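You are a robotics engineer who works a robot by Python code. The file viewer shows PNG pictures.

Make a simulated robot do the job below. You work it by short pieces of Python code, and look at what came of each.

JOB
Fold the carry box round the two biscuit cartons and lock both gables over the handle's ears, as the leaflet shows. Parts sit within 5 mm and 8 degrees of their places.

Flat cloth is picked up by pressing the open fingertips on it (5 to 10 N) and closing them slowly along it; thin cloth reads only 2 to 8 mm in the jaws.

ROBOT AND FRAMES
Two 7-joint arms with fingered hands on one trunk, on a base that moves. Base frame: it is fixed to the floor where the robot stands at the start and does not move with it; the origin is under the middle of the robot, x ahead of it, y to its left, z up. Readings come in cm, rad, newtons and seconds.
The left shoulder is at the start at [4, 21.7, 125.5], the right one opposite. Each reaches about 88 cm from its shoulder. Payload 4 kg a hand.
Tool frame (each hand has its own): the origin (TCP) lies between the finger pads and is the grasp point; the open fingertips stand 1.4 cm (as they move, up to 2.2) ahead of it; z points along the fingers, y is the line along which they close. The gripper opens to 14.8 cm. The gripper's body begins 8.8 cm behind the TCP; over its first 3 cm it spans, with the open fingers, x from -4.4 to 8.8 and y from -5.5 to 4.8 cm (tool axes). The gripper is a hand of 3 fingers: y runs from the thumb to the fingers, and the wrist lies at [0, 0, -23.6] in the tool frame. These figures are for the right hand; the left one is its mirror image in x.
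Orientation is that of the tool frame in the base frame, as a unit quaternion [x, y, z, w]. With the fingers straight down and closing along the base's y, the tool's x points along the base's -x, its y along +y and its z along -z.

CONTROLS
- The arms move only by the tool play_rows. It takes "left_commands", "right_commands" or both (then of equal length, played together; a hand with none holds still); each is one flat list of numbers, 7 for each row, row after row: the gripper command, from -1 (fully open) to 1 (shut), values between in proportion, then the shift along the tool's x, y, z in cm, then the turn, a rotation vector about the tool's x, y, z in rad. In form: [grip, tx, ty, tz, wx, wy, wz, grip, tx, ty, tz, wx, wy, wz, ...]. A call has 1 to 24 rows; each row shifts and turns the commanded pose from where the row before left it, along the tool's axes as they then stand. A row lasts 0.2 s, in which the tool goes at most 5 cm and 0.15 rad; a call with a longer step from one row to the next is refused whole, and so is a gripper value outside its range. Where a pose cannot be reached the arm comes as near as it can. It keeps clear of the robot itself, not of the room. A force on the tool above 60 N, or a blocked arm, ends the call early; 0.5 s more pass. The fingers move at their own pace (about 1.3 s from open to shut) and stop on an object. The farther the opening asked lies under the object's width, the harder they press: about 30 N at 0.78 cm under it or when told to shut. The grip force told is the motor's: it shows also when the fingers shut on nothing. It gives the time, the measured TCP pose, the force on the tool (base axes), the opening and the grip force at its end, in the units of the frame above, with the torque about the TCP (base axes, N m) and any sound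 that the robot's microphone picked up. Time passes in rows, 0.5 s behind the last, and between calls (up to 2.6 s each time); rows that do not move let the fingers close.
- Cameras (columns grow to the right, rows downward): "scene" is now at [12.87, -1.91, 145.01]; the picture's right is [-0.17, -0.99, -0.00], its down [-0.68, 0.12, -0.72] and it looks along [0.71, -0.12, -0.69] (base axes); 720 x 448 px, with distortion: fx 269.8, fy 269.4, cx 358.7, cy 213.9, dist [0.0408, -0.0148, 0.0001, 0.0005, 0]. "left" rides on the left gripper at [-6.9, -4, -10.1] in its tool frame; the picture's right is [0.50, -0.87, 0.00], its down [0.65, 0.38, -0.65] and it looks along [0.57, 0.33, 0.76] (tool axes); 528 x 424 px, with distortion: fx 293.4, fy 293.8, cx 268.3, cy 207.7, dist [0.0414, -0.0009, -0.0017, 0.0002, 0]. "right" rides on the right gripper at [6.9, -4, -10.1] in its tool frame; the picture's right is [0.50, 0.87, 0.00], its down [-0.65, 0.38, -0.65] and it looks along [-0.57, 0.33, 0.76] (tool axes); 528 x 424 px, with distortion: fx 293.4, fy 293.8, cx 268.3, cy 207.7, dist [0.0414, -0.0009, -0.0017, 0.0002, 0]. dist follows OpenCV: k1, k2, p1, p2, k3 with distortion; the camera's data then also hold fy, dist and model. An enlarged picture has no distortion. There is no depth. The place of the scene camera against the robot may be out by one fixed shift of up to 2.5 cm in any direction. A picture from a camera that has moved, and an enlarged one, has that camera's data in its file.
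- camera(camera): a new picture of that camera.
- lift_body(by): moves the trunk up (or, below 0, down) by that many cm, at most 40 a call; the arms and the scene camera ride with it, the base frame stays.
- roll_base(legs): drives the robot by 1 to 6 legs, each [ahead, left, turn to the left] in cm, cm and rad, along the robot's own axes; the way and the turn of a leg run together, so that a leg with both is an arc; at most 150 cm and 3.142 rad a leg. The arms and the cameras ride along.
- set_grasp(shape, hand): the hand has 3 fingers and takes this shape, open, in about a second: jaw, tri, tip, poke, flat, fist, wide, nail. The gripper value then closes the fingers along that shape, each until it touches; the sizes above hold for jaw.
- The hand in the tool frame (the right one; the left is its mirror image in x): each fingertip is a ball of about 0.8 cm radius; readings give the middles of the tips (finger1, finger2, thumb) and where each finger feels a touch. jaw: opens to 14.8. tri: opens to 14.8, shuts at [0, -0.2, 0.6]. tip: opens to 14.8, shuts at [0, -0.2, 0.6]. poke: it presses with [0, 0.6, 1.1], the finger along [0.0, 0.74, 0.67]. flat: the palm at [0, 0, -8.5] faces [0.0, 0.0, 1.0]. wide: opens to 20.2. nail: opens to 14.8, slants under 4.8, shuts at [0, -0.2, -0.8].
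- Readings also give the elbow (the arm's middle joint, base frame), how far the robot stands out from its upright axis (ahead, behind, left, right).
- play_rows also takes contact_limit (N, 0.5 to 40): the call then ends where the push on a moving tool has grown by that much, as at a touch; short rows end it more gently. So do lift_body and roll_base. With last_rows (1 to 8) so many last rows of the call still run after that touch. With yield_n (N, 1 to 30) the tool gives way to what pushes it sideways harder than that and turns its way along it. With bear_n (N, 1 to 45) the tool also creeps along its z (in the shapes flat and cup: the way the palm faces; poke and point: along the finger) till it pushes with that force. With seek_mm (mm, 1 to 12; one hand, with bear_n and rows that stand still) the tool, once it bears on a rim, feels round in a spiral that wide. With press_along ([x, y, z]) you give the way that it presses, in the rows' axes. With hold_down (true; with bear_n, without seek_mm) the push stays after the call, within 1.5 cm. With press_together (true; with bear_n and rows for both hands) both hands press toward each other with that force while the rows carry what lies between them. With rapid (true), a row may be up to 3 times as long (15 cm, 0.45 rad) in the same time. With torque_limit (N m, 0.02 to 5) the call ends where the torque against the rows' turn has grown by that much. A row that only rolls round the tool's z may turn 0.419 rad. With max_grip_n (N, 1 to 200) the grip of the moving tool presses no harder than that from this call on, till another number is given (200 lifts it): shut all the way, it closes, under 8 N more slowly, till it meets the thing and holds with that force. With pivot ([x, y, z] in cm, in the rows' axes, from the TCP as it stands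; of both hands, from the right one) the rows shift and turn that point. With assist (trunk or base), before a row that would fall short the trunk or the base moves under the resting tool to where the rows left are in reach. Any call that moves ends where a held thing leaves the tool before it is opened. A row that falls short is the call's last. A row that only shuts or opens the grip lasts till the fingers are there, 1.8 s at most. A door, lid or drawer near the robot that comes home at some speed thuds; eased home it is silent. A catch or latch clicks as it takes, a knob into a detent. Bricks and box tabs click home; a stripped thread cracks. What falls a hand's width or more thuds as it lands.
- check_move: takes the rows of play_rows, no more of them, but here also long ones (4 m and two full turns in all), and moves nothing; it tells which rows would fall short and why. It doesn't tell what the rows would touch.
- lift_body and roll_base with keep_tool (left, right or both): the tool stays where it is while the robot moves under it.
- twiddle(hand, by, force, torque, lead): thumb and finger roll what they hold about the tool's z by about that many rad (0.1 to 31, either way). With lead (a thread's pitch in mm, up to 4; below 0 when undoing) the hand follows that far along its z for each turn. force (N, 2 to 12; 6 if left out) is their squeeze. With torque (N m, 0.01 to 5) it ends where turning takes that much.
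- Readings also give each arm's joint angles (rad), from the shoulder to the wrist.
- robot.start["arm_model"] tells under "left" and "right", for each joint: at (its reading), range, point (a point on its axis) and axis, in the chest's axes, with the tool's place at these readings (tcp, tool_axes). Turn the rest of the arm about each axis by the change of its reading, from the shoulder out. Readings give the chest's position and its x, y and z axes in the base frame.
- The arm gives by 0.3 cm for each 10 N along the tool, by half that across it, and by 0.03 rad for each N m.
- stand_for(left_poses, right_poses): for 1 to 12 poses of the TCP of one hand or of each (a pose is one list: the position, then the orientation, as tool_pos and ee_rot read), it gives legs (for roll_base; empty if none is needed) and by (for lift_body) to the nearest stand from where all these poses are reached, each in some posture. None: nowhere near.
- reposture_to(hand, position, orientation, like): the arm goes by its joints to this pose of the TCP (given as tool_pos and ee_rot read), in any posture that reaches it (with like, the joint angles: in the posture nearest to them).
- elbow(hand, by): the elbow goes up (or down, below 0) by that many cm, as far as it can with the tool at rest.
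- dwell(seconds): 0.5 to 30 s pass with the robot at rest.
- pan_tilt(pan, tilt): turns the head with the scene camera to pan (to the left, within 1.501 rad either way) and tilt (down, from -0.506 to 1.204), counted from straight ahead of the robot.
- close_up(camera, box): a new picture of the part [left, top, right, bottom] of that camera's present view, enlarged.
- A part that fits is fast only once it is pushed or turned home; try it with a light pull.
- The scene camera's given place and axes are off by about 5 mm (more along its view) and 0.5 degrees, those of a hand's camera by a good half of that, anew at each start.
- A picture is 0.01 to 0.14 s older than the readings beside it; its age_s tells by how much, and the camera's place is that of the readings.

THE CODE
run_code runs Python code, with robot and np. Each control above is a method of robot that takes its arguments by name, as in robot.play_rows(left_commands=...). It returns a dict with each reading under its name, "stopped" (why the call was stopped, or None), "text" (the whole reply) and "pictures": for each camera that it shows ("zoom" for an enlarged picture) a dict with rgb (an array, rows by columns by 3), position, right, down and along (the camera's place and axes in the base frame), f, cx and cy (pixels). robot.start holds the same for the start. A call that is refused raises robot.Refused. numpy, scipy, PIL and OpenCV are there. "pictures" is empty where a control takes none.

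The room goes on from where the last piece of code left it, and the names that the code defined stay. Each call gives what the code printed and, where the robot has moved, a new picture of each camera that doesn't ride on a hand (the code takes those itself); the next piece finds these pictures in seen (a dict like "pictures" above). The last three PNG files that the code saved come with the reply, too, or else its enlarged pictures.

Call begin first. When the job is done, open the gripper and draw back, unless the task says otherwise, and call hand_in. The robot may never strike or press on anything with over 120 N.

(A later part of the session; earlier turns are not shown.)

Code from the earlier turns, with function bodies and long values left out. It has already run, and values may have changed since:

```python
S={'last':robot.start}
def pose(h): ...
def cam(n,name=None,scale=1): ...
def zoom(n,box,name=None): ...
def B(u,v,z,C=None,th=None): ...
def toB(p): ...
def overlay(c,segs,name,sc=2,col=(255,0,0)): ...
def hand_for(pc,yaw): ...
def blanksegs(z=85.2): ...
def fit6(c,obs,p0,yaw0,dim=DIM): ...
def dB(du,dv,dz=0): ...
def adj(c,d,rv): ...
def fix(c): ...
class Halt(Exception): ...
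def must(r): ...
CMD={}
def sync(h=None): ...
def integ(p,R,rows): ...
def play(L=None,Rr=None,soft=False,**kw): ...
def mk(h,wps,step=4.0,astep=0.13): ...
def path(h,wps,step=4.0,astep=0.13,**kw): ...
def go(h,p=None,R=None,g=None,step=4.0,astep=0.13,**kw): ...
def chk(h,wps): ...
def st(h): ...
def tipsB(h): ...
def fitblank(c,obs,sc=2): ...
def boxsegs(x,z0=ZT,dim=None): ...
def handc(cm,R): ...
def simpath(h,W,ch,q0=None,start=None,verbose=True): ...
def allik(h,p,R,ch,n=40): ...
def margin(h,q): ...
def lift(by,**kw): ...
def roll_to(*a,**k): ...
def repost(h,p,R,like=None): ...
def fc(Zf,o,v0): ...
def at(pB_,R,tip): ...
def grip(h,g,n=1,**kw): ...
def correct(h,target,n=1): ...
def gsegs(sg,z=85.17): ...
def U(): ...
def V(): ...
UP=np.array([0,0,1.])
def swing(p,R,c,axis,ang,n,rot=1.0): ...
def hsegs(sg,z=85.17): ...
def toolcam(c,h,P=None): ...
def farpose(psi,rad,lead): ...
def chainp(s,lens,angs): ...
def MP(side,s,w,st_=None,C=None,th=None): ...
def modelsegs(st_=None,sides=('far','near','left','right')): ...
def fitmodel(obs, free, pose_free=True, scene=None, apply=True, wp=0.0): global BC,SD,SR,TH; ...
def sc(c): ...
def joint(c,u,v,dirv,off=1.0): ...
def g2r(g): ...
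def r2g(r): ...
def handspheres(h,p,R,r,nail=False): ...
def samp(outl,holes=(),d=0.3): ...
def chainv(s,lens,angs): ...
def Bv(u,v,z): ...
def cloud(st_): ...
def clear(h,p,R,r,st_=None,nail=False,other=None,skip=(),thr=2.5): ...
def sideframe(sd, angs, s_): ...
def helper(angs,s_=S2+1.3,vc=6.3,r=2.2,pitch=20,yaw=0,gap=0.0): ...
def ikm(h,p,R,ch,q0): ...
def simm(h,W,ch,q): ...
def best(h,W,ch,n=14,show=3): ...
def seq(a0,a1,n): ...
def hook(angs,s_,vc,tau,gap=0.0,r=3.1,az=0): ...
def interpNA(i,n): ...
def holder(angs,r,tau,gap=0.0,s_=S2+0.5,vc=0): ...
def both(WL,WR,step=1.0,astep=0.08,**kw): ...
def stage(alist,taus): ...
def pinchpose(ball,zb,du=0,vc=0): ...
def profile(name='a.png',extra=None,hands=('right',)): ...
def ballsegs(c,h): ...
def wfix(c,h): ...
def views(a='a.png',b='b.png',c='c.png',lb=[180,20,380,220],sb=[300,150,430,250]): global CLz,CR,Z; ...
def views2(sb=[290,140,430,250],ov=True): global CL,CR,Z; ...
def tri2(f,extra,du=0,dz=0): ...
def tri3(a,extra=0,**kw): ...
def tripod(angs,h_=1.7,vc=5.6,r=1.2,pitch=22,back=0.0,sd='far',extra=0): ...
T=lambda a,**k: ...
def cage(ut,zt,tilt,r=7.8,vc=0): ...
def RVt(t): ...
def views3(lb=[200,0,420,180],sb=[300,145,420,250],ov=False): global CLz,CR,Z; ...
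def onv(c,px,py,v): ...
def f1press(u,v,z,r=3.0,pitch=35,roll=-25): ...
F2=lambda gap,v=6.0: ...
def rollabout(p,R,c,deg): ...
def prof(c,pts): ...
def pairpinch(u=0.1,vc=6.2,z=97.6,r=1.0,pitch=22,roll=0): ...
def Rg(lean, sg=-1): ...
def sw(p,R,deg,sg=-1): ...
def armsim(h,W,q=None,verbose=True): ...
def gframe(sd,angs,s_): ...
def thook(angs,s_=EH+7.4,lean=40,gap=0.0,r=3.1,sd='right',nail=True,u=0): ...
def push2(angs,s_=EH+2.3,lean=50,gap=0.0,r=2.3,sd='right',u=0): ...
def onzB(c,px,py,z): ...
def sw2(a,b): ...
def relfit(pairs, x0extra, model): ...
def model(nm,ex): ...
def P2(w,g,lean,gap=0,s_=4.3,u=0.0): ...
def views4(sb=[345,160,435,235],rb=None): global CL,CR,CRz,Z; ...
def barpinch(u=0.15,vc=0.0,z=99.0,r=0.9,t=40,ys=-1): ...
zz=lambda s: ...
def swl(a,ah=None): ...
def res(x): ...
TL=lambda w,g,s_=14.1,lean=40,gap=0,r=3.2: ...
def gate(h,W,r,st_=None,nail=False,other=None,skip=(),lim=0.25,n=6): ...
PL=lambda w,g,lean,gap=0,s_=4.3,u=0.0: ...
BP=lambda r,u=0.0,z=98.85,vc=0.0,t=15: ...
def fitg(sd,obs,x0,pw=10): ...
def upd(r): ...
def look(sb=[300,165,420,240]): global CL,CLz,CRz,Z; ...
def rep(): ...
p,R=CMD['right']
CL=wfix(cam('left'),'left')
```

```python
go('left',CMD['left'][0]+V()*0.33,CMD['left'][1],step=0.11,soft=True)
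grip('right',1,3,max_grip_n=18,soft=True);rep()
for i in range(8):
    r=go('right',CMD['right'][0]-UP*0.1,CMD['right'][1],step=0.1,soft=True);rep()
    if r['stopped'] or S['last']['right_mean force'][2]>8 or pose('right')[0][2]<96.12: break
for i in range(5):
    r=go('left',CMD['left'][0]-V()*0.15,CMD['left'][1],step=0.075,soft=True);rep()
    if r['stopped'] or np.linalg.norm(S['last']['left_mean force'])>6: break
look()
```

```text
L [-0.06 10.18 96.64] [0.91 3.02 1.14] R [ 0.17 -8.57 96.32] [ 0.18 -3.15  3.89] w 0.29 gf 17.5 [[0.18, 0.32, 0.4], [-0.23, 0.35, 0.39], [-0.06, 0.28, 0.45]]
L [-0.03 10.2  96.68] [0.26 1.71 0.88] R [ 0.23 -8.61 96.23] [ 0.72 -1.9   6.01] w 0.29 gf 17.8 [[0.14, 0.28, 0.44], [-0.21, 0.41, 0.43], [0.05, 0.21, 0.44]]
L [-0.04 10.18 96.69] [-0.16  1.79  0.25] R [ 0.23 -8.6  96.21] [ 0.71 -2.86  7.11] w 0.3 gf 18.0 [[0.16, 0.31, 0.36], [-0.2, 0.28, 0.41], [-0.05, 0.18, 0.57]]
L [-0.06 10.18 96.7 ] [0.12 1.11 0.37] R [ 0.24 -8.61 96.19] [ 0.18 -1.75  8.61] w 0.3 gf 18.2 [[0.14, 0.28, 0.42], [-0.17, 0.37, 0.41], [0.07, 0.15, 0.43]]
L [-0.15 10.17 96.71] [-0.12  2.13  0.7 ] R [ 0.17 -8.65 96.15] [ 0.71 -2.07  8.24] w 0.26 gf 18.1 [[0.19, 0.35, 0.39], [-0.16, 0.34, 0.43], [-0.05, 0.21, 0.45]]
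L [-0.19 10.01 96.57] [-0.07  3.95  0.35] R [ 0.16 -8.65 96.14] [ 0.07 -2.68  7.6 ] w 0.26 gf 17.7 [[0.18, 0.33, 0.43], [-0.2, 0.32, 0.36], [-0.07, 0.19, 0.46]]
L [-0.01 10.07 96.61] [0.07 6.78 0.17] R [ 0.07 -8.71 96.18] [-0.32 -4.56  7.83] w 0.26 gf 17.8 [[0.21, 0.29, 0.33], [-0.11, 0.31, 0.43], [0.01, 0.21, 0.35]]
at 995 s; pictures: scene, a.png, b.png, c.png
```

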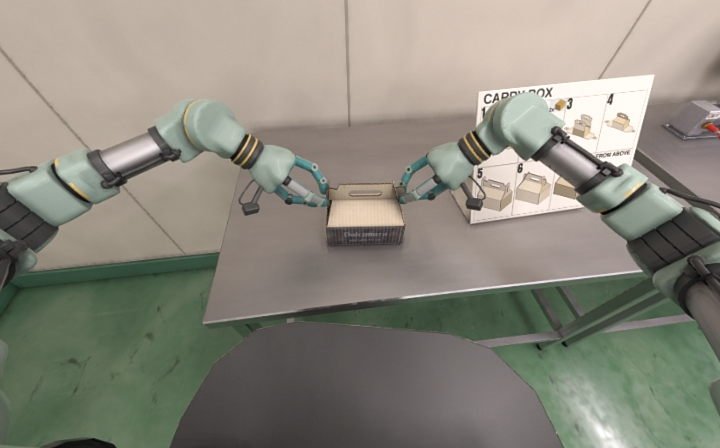

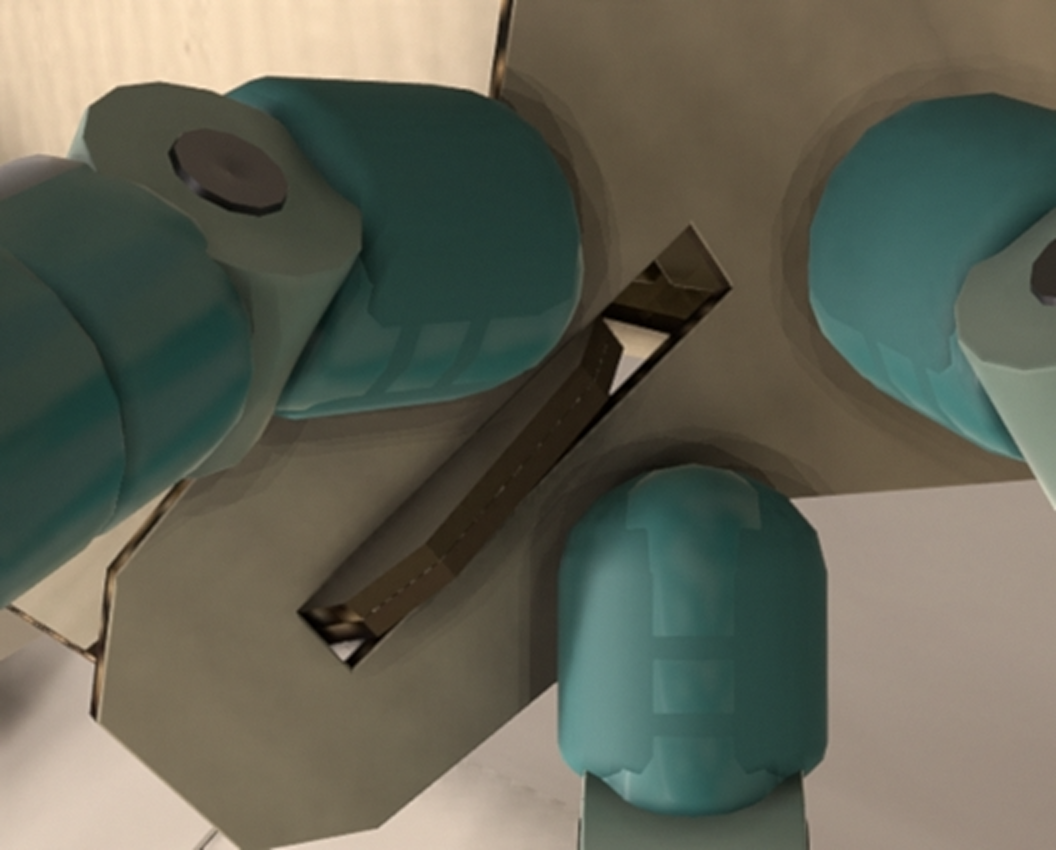

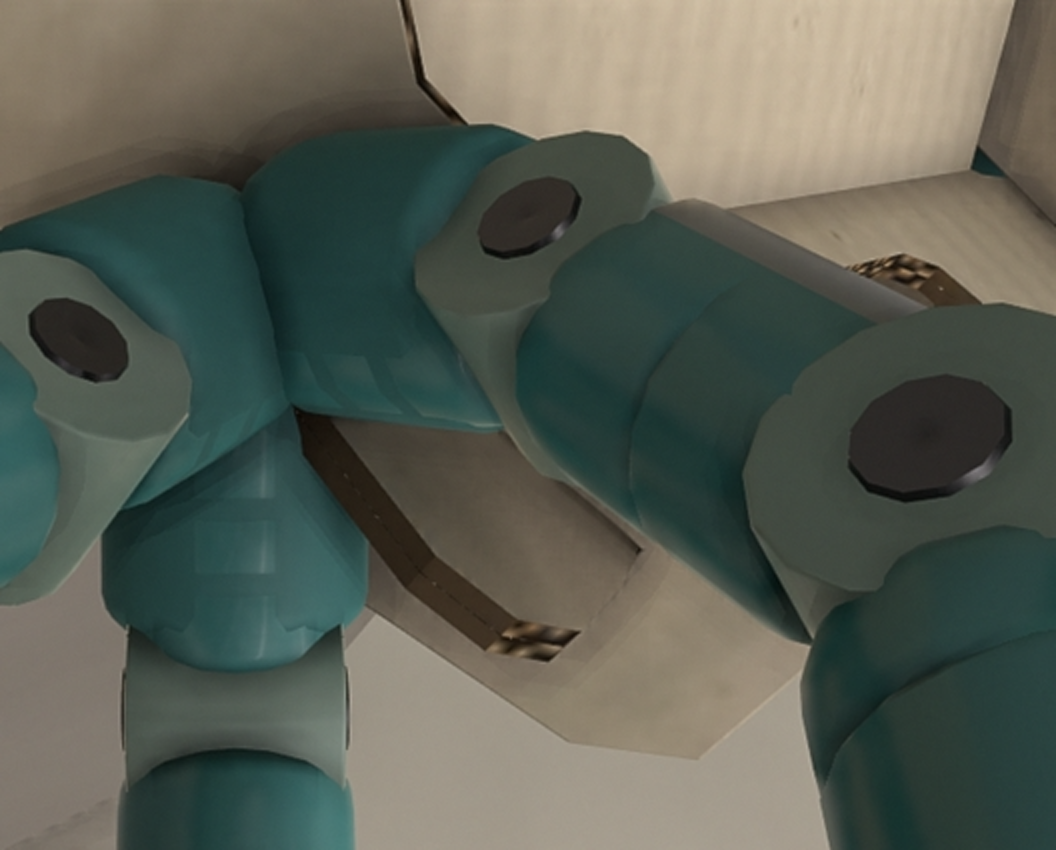

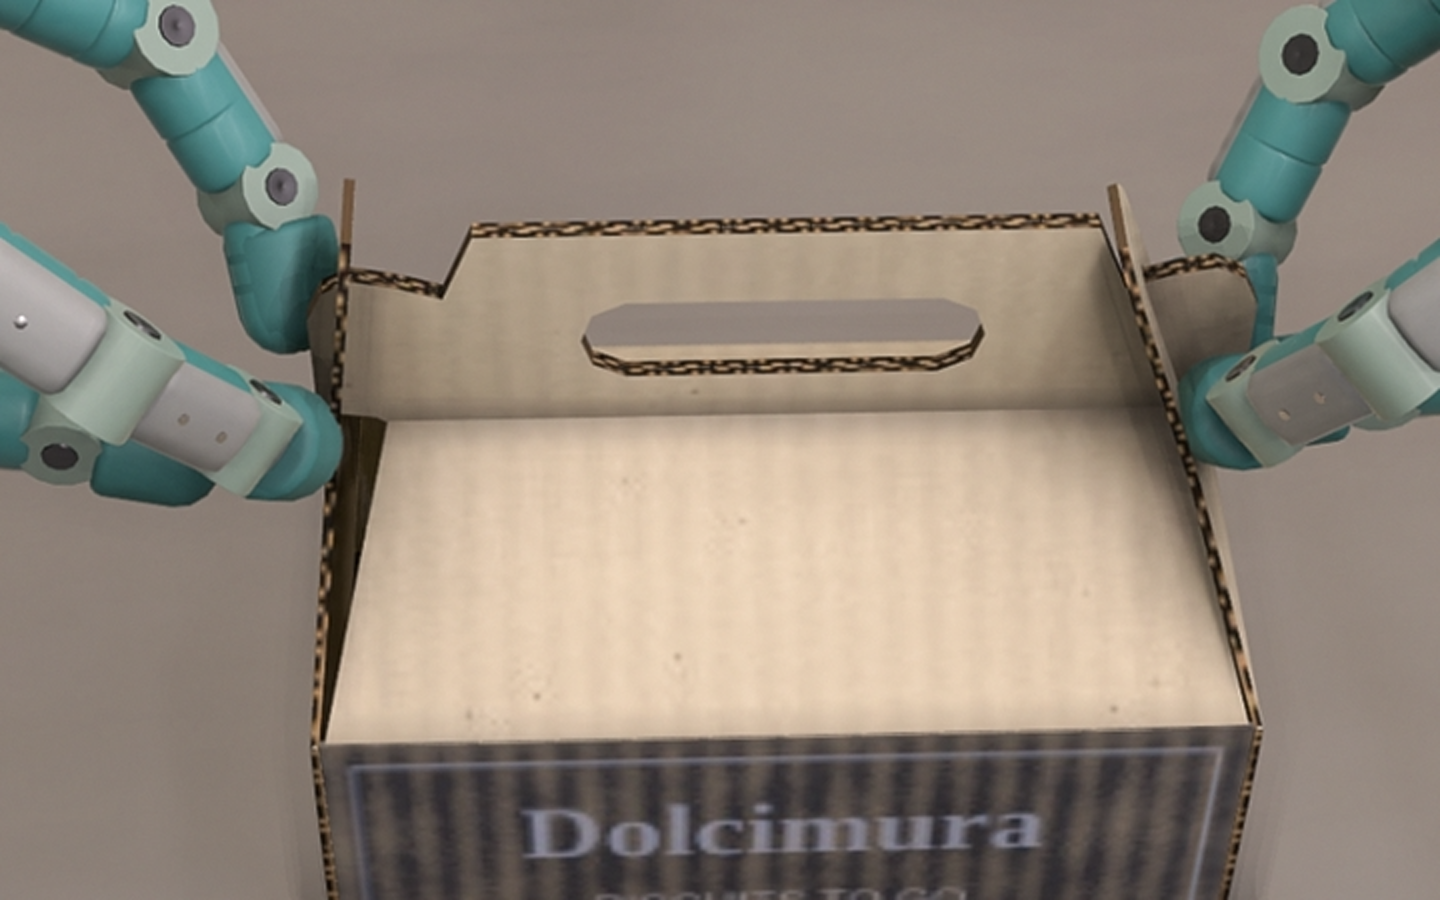

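```python
pR0,RR0=CMD['right']
for du in(0.1,0.2,0.3):
    r=go('right',pR0+U()*du,RR0,step=0.1,soft=True);rep()
    if r['stopped'] or np.linalg.norm(S['last']['left_mean force'])<3: break
look()
```

```text
L [-0.01 10.07 96.6 ] [0.05 7.11 0.37] R [ 0.27 -8.79 96.19] [-1.66 -4.82  8.22] w 0.34 gf 17.5 [[0.17, 0.33, 0.44], [-0.2, 0.31, 0.42], [0.03, 0.25, 0.38]]
L [-0.01 10.05 96.59] [ 0.66  5.87 -0.14] R [ 0.17 -8.71 96.26] [-2.43 -4.48  8.22] w 0.26 gf 18.2 [[0.14, 0.34, 0.44], [-0.19, 0.3, 0.41], [-0.07, 0.18, 0.48]]
L [ 0.   10.04 96.63] [1.   6.21 0.35] R [ 0.29 -8.83 96.1 ] [-3.82 -4.84 10.45] w 0.21 gf 18.1 [[0.18, 0.33, 0.49], [-0.17, 0.27, 0.45], [0.02, 0.23, 0.54]]
at 999 s; pictures: scene, a.png, b.png, c.png
```

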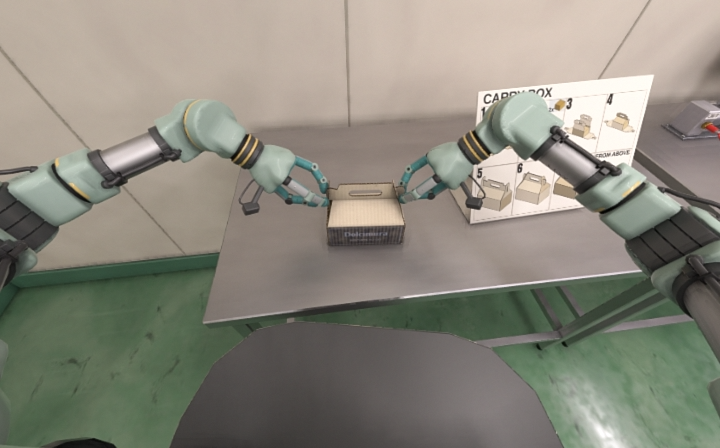

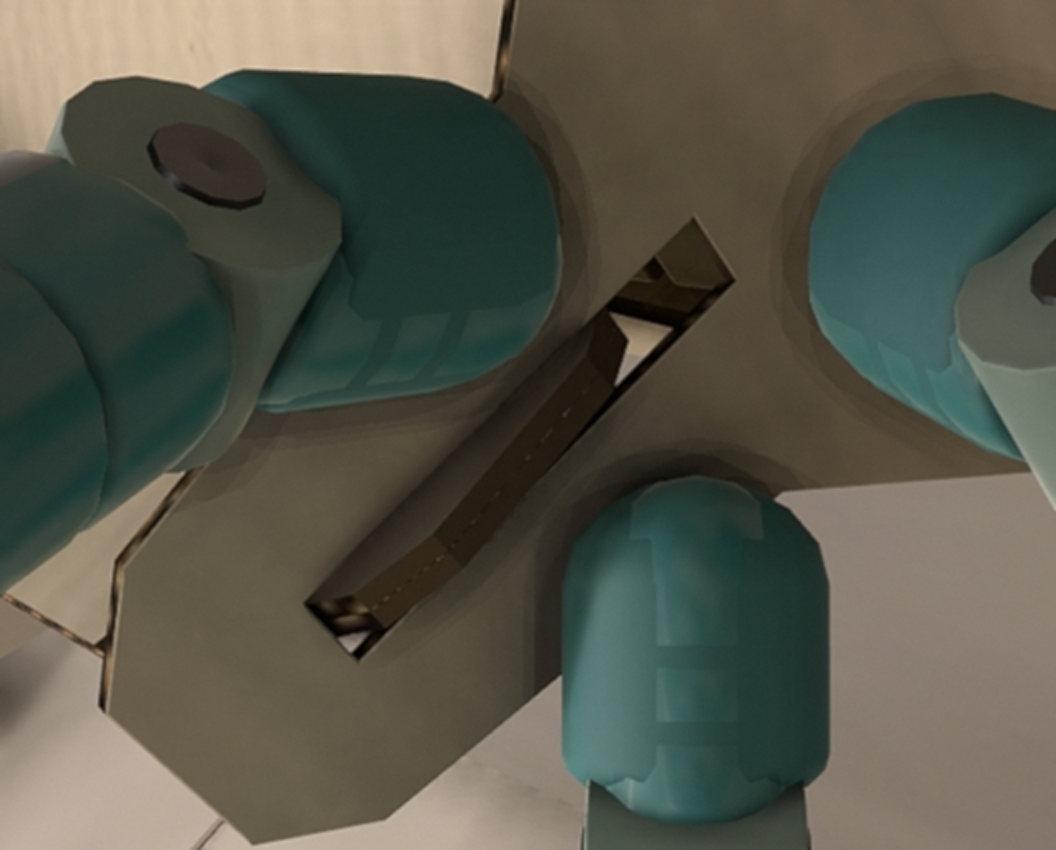

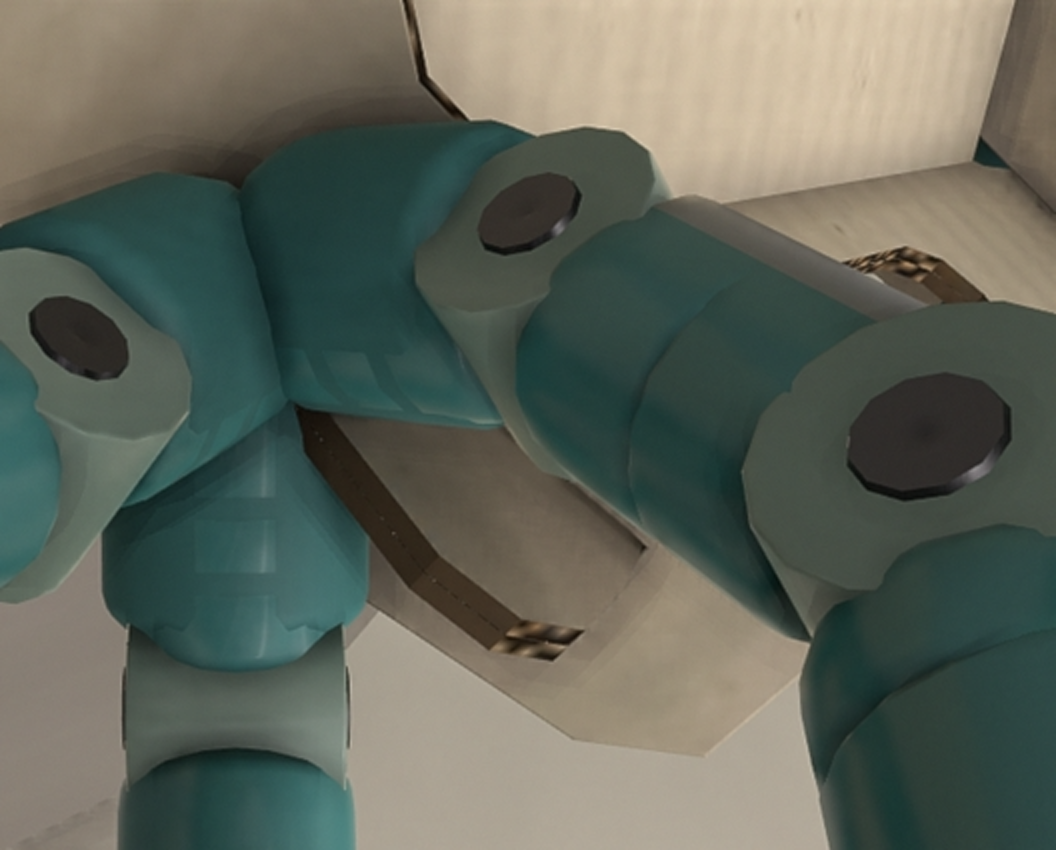

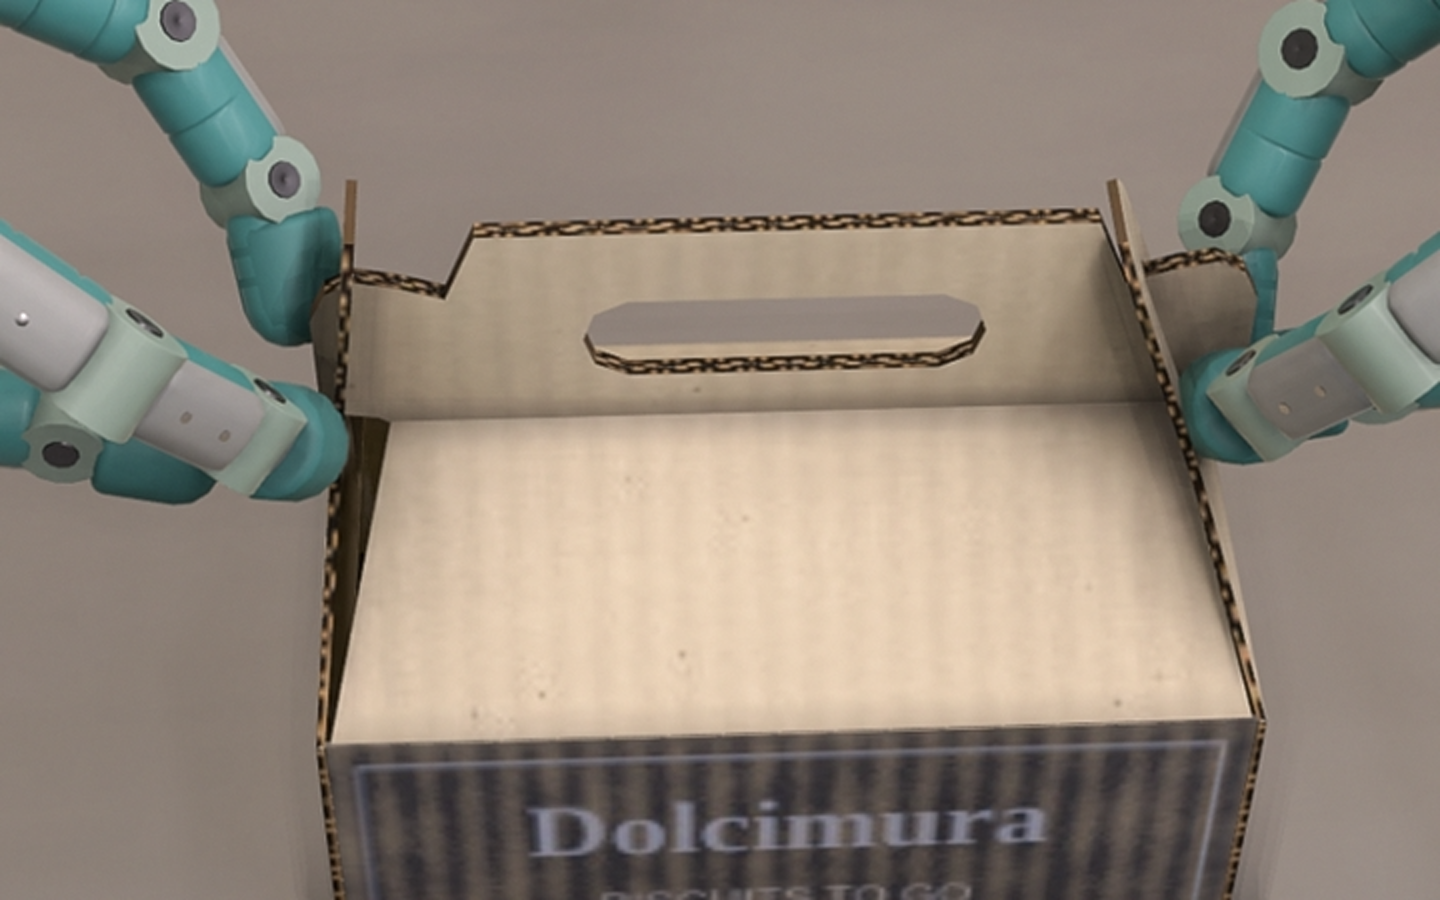

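```python
go('right',pR0+U()*0.05,RR0,step=0.125,soft=True);rep()
Fp=np.linalg.norm(S['last']['left_mean force'])
for i in range(8):
    r=go('left',CMD['left'][0]-V()*0.13,CMD['left'][1],step=0.065,soft=True);rep()
    F=np.linalg.norm(S['last']['left_mean force'])
    if r['stopped'] or F>12.5 or F<Fp-2: break
    Fp=F
look()
```

```text
L [-0.1  10.04 96.76] [0.19 5.94 0.96] R [ 0.27 -8.83 96.09] [-0.7  -5.66  9.9 ] w 0.22 gf 17.9 [[0.28, 0.31, 0.41], [-0.25, 0.25, 0.42], [-0.03, 0.18, 0.5]]
L [-0.19  9.9  96.76] [0.32 7.26 1.17] R [ 0.27 -8.84 96.09] [-0.62 -6.4   9.45] w 0.22 gf 17.8 [[0.21, 0.27, 0.38], [-0.26, 0.3, 0.46], [-0.07, 0.14, 0.57]]
L [ 0.02  9.91 96.78] [0.6  8.88 2.32] R [ 0.27 -8.86 96.08] [-0.81 -7.45  9.51] w 0.22 gf 18.2 [[0.16, 0.3, 0.46], [-0.19, 0.23, 0.39], [0.0, 0.18, 0.56]]
L [ 0.01  9.88 96.76] [ 0.73 10.57  2.35] R [ 0.27 -8.89 96.08] [-0.59 -7.77  9.65] w 0.22 gf 18.1 [[0.21, 0.29, 0.5], [-0.15, 0.23, 0.44], [0.03, 0.19, 0.48]]
L [-0.03  9.82 96.74] [ 1.14 13.06  3.99] R [ 0.29 -8.75 96.09] [-0.86 -9.19  9.57] w 0.33 gf 17.9 [[0.18, 0.33, 0.48], [-0.23, 0.26, 0.41], [-0.05, 0.19, 0.42]]
at 1007 s; pictures: scene, a.png, b.png, c.png
```

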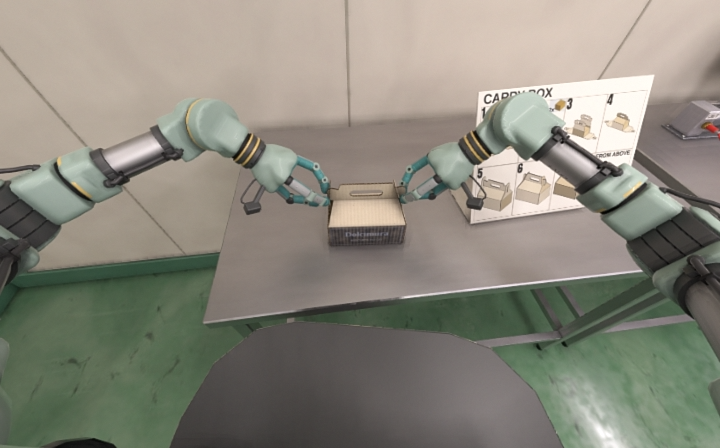

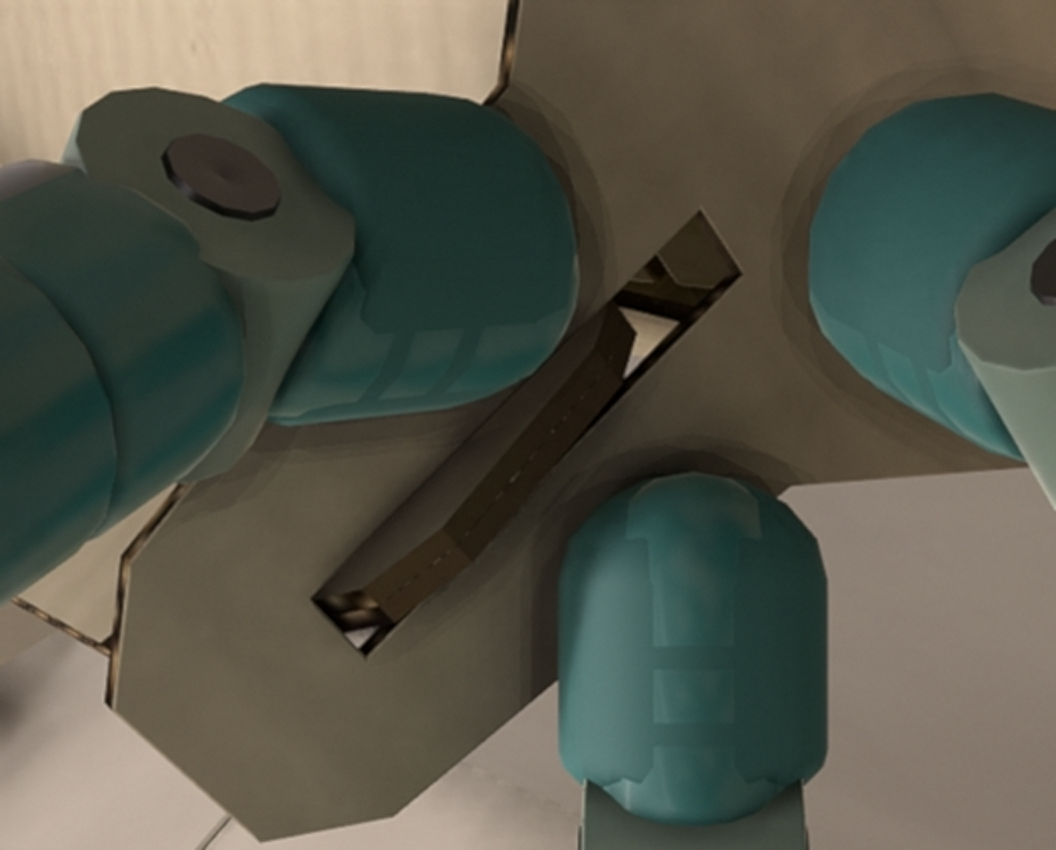

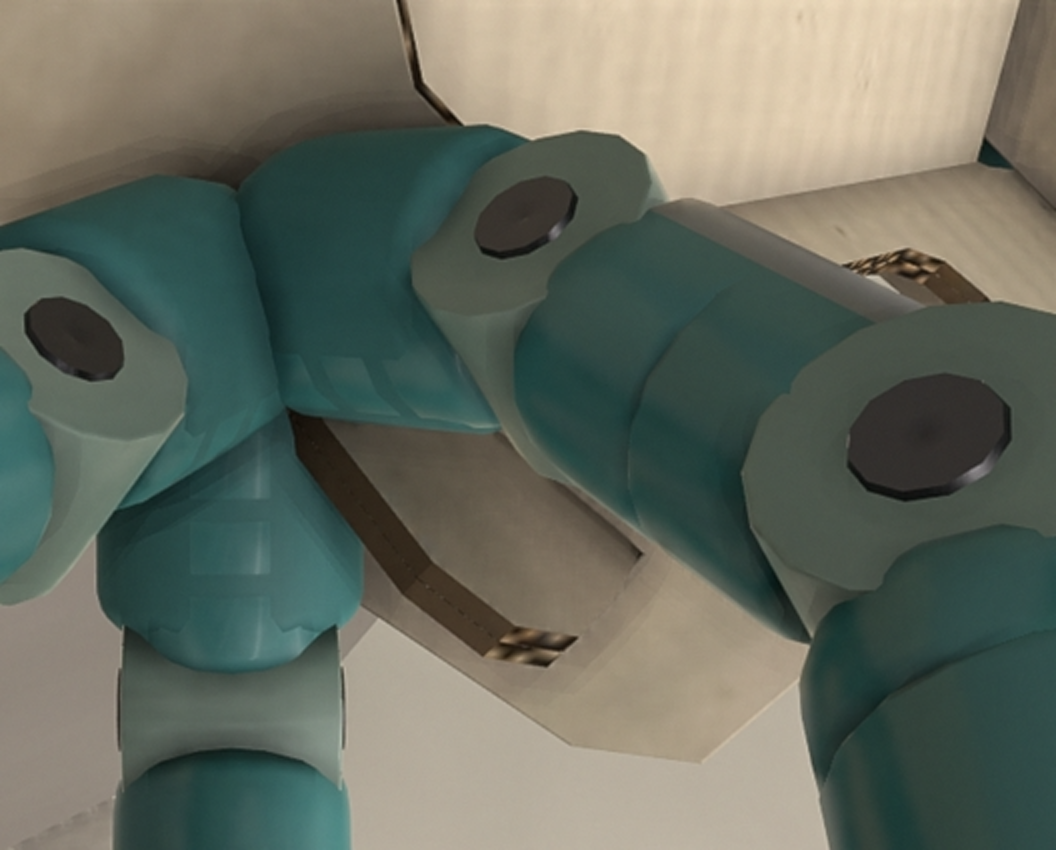

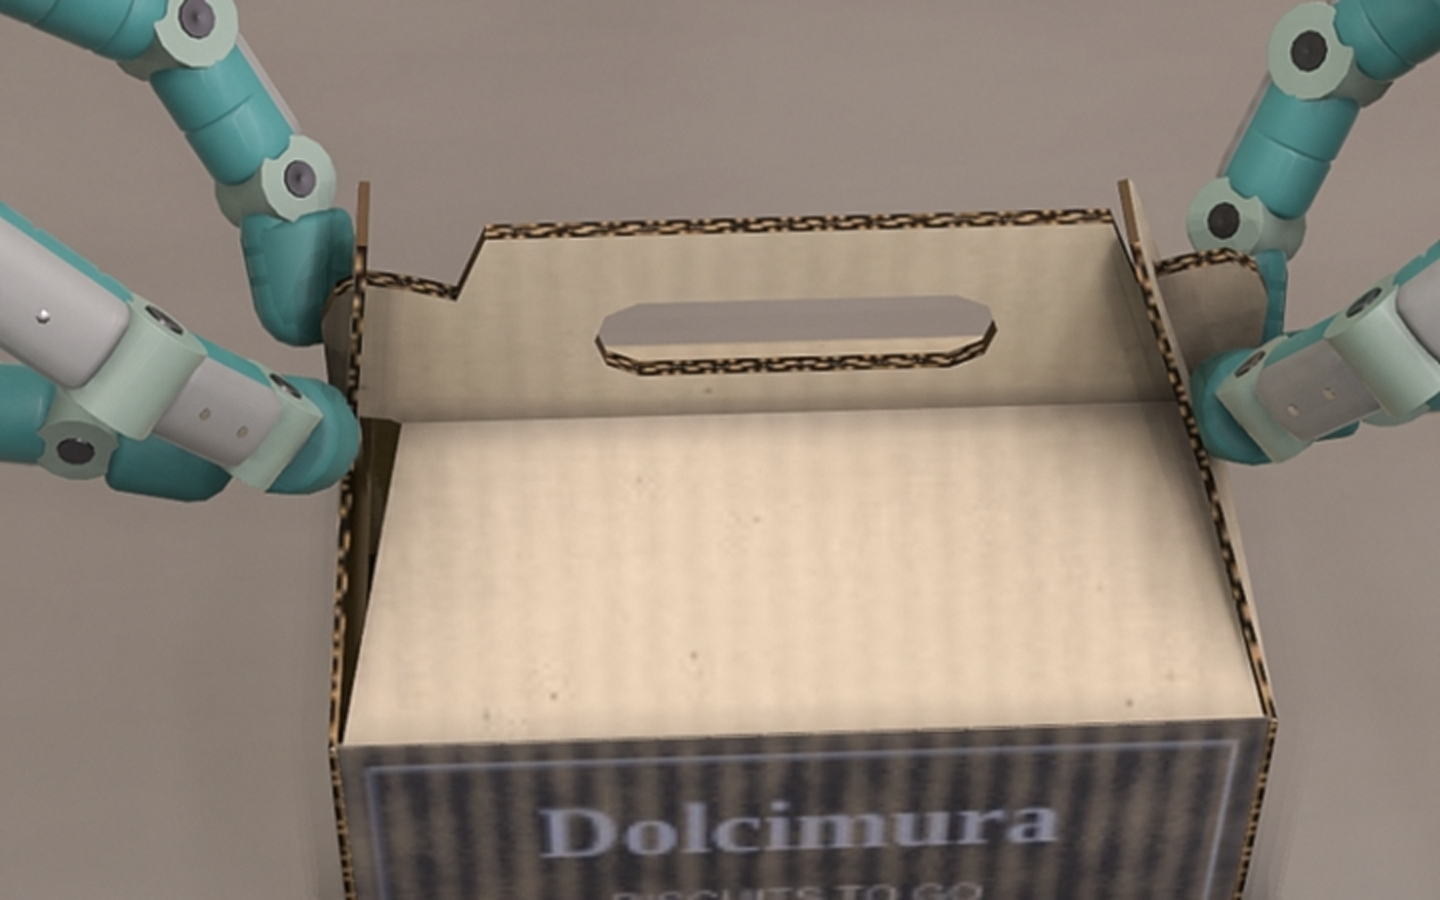

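```python
print(S['last']['right_moment'],S['last']['left_moment'],tipsB('right'))
go('left',CMD['left'][0]+V()*0.8,CMD['left'][1],step=0.1,soft=True);rep()
for i in range(5):
    if S['last']['left_mean force'][1]<1.0: break
    go('left',CMD['left'][0]+V()*0.12,CMD['left'][1],step=0.12,soft=True);rep()
go('left',CMD['left'][0]+V()*0.15,CMD['left'][1],step=0.15,soft=True);rep()
look()
print(S['last']['right_moment'],tipsB('right'))
```

```text
[0.02, 0.03, 0.02] [-0.05, -0.01, 0.06] [[-0.47 -8.23 95.99]
 [ 0.97 -8.25 95.97]
 [ 0.27 -8.78 95.67]]
L [-0.16 10.07 96.7 ] [-0.64  3.14  0.53] R [ 0.3  -8.74 96.09] [-0.08 -5.93  9.83] w 0.34 gf 18.0 [[0.2, 0.32, 0.47], [-0.16, 0.27, 0.38], [-0.08, 0.19, 0.35]]
L [-0.11 10.2  96.74] [-0.04  0.16 -0.04] R [ 0.21 -8.77 96.2 ] [-0.21 -4.24  9.69] w 0.34 gf 18.3 [[0.16, 0.25, 0.49], [-0.18, 0.3, 0.38], [-0.02, 0.23, 0.42]]
L [-0.1  10.47 96.65] [-0.18  0.17 -0.35] R [ 0.21 -8.74 96.2 ] [ 0.21 -4.74  9.67] w 0.32 gf 17.7 [[0.25, 0.31, 0.53], [-0.13, 0.33, 0.37], [-0.03, 0.23, 0.47]]
[0.02, 0.02, 0.01] [[-0.55 -8.22 96.1 ]
 [ 0.89 -8.23 96.09]
 [ 0.19 -8.76 95.78]]
at 1013 s; pictures: scene, a.png, b.png, c.png
```

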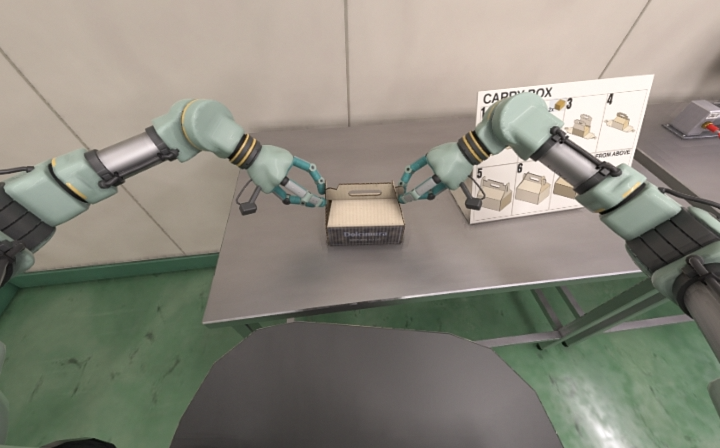

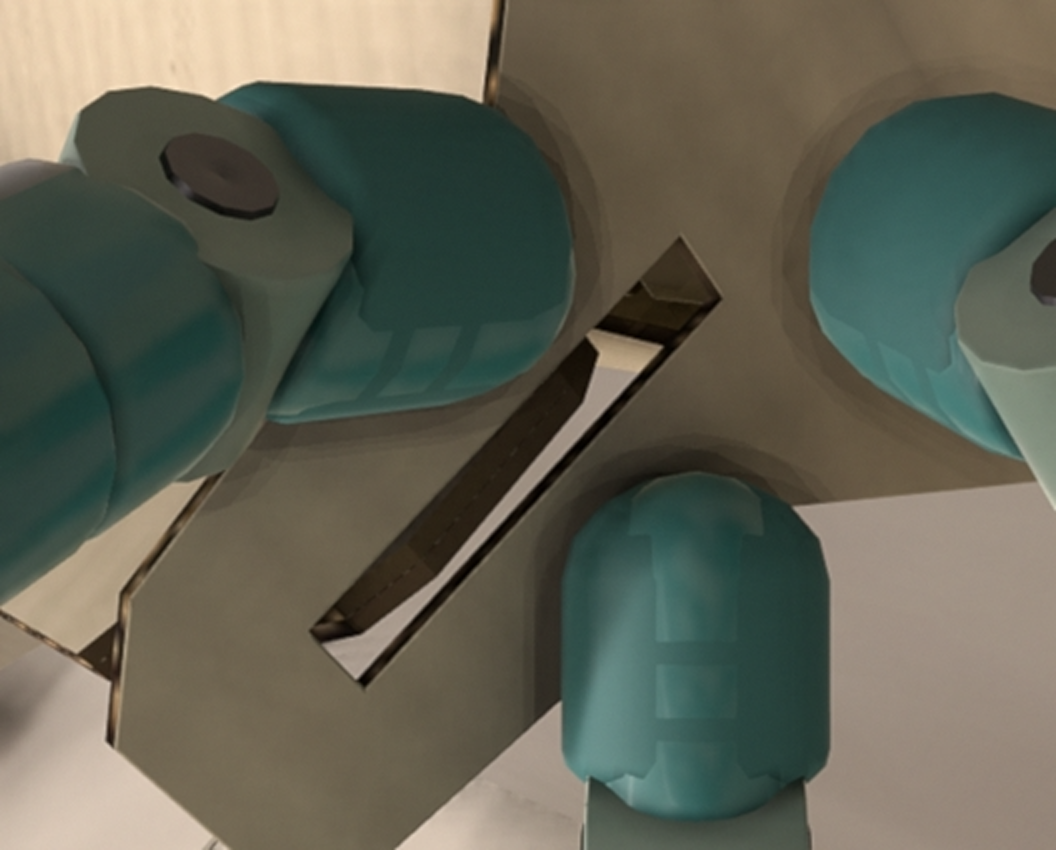

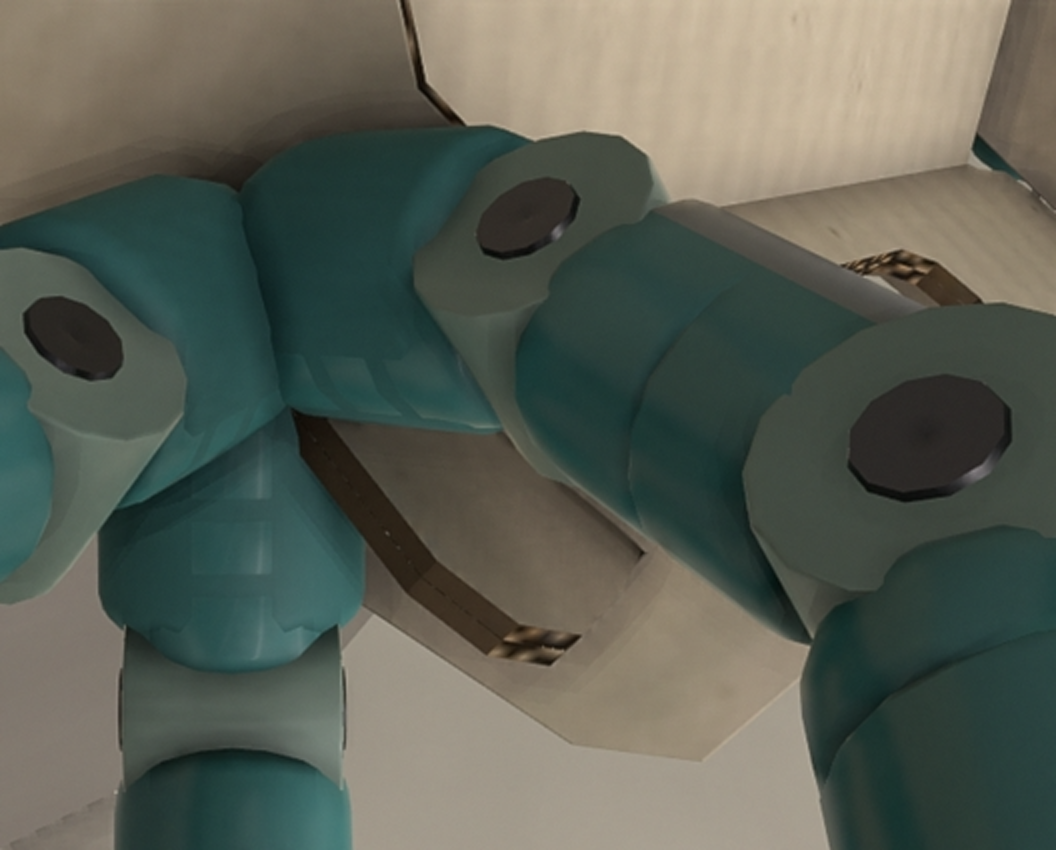

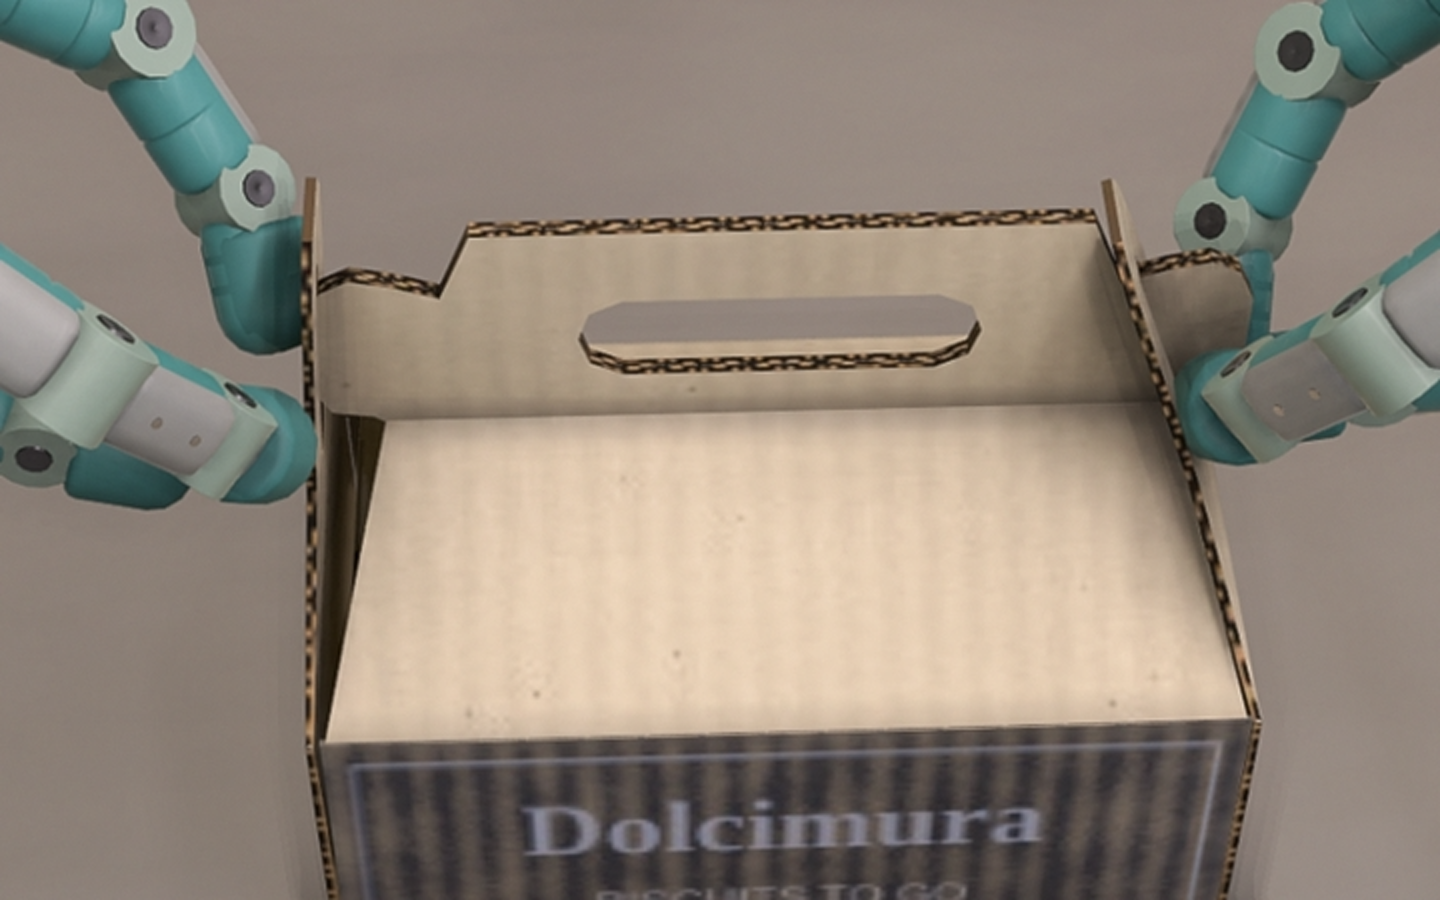

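```python
go('left',CMD['left'][0]-V()*0.22,CMD['left'][1],step=0.11,soft=True)
go('right',CMD['right'][0]+UP*0.75-V()*0.15,CMD['right'][1],step=0.15,soft=True);rep()
grip('right',1,2,max_grip_n=6,soft=True)
grip('right',r2g(1.7),3,soft=True);rep()
go('right',CMD['right'][0]-V()*1.3+UP*0.2,CMD['right'][1],step=0.2,soft=True);rep();print(tipsB('right'))
look()
```

```text
L [ 0.06 10.26 96.5 ] [ 0.03 -0.01  0.22] R [ 0.11 -8.78 96.49] [ 0.08  0.22 -0.38] w 0.18 gf 17.8 [[0.23, 0.23, 0.38], [-0.18, 0.26, 0.31], [-0.03, 0.24, 0.52]]
L [-0.03 10.28 96.63] [0.23 2.86 0.51] R [ 0.21 -8.84 96.59] [-0.73 -3.78  2.14] w 2.09 gf 0.1 [[1.51, 1.34, 1.61], [-1.53, 1.45, 1.6], None]
Traceback (most recent call last):
  File "code212", line 5, in <module>
    go('right',CMD['right'][0]-V()*1.3+UP*0.2,CMD['right'][1],step=0.2,soft=True);rep();print(tipsB('right'))
                                                                                  ~~~^^
  File "code205", line 4, in rep
    print('L',toB(pose('left')[0]),np.array(L['left_mean force']),'R',toB(pose('right')[0]),np.array(L['right_mean force']),'w',L['right_grip_width'],'gf',L['right_grip_force'],L['right_touch'])
                                                                                                                                                                                 ~^^^^^^^^^^^^^^^
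KeyError: 'right_touch'
at 1023 s; pictures: scene
```

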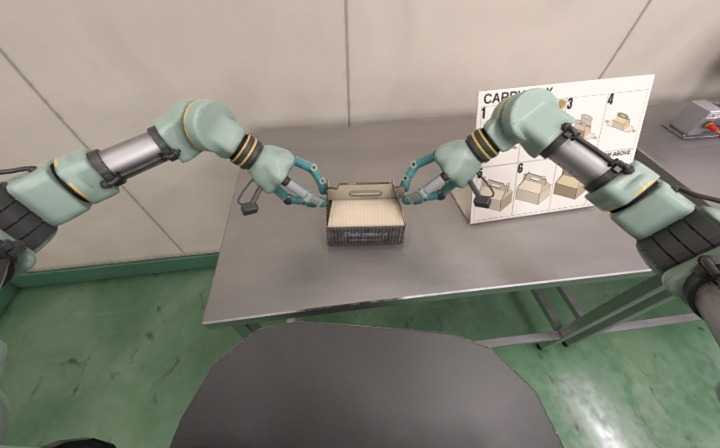

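```python
def rep():
    upd(robot.dwell(seconds=0.5));L=S['last']
    print('L',toB(pose('left')[0]),np.array(L['left_mean force']),'R',toB(pose('right')[0]),np.array(L['right_mean force']),'w',L['right_grip_width'],'gf',L['right_grip_force'],L.get('right_touch'))
rep();print(tipsB('right'));look()
```

```text
L [ 0.07 10.18 96.6 ] [-0.03  0.31  0.31] R [ 0.18 -9.97 96.77] [-0.53  0.02  0.51] w 2.0 gf 0.0 None
[[ -1.42  -8.82  96.96]
 [  1.76  -8.82  97.01]
 [  0.19 -10.96  95.12]]
at 1024 s; pictures: scene, a.png, b.png, c.png
```

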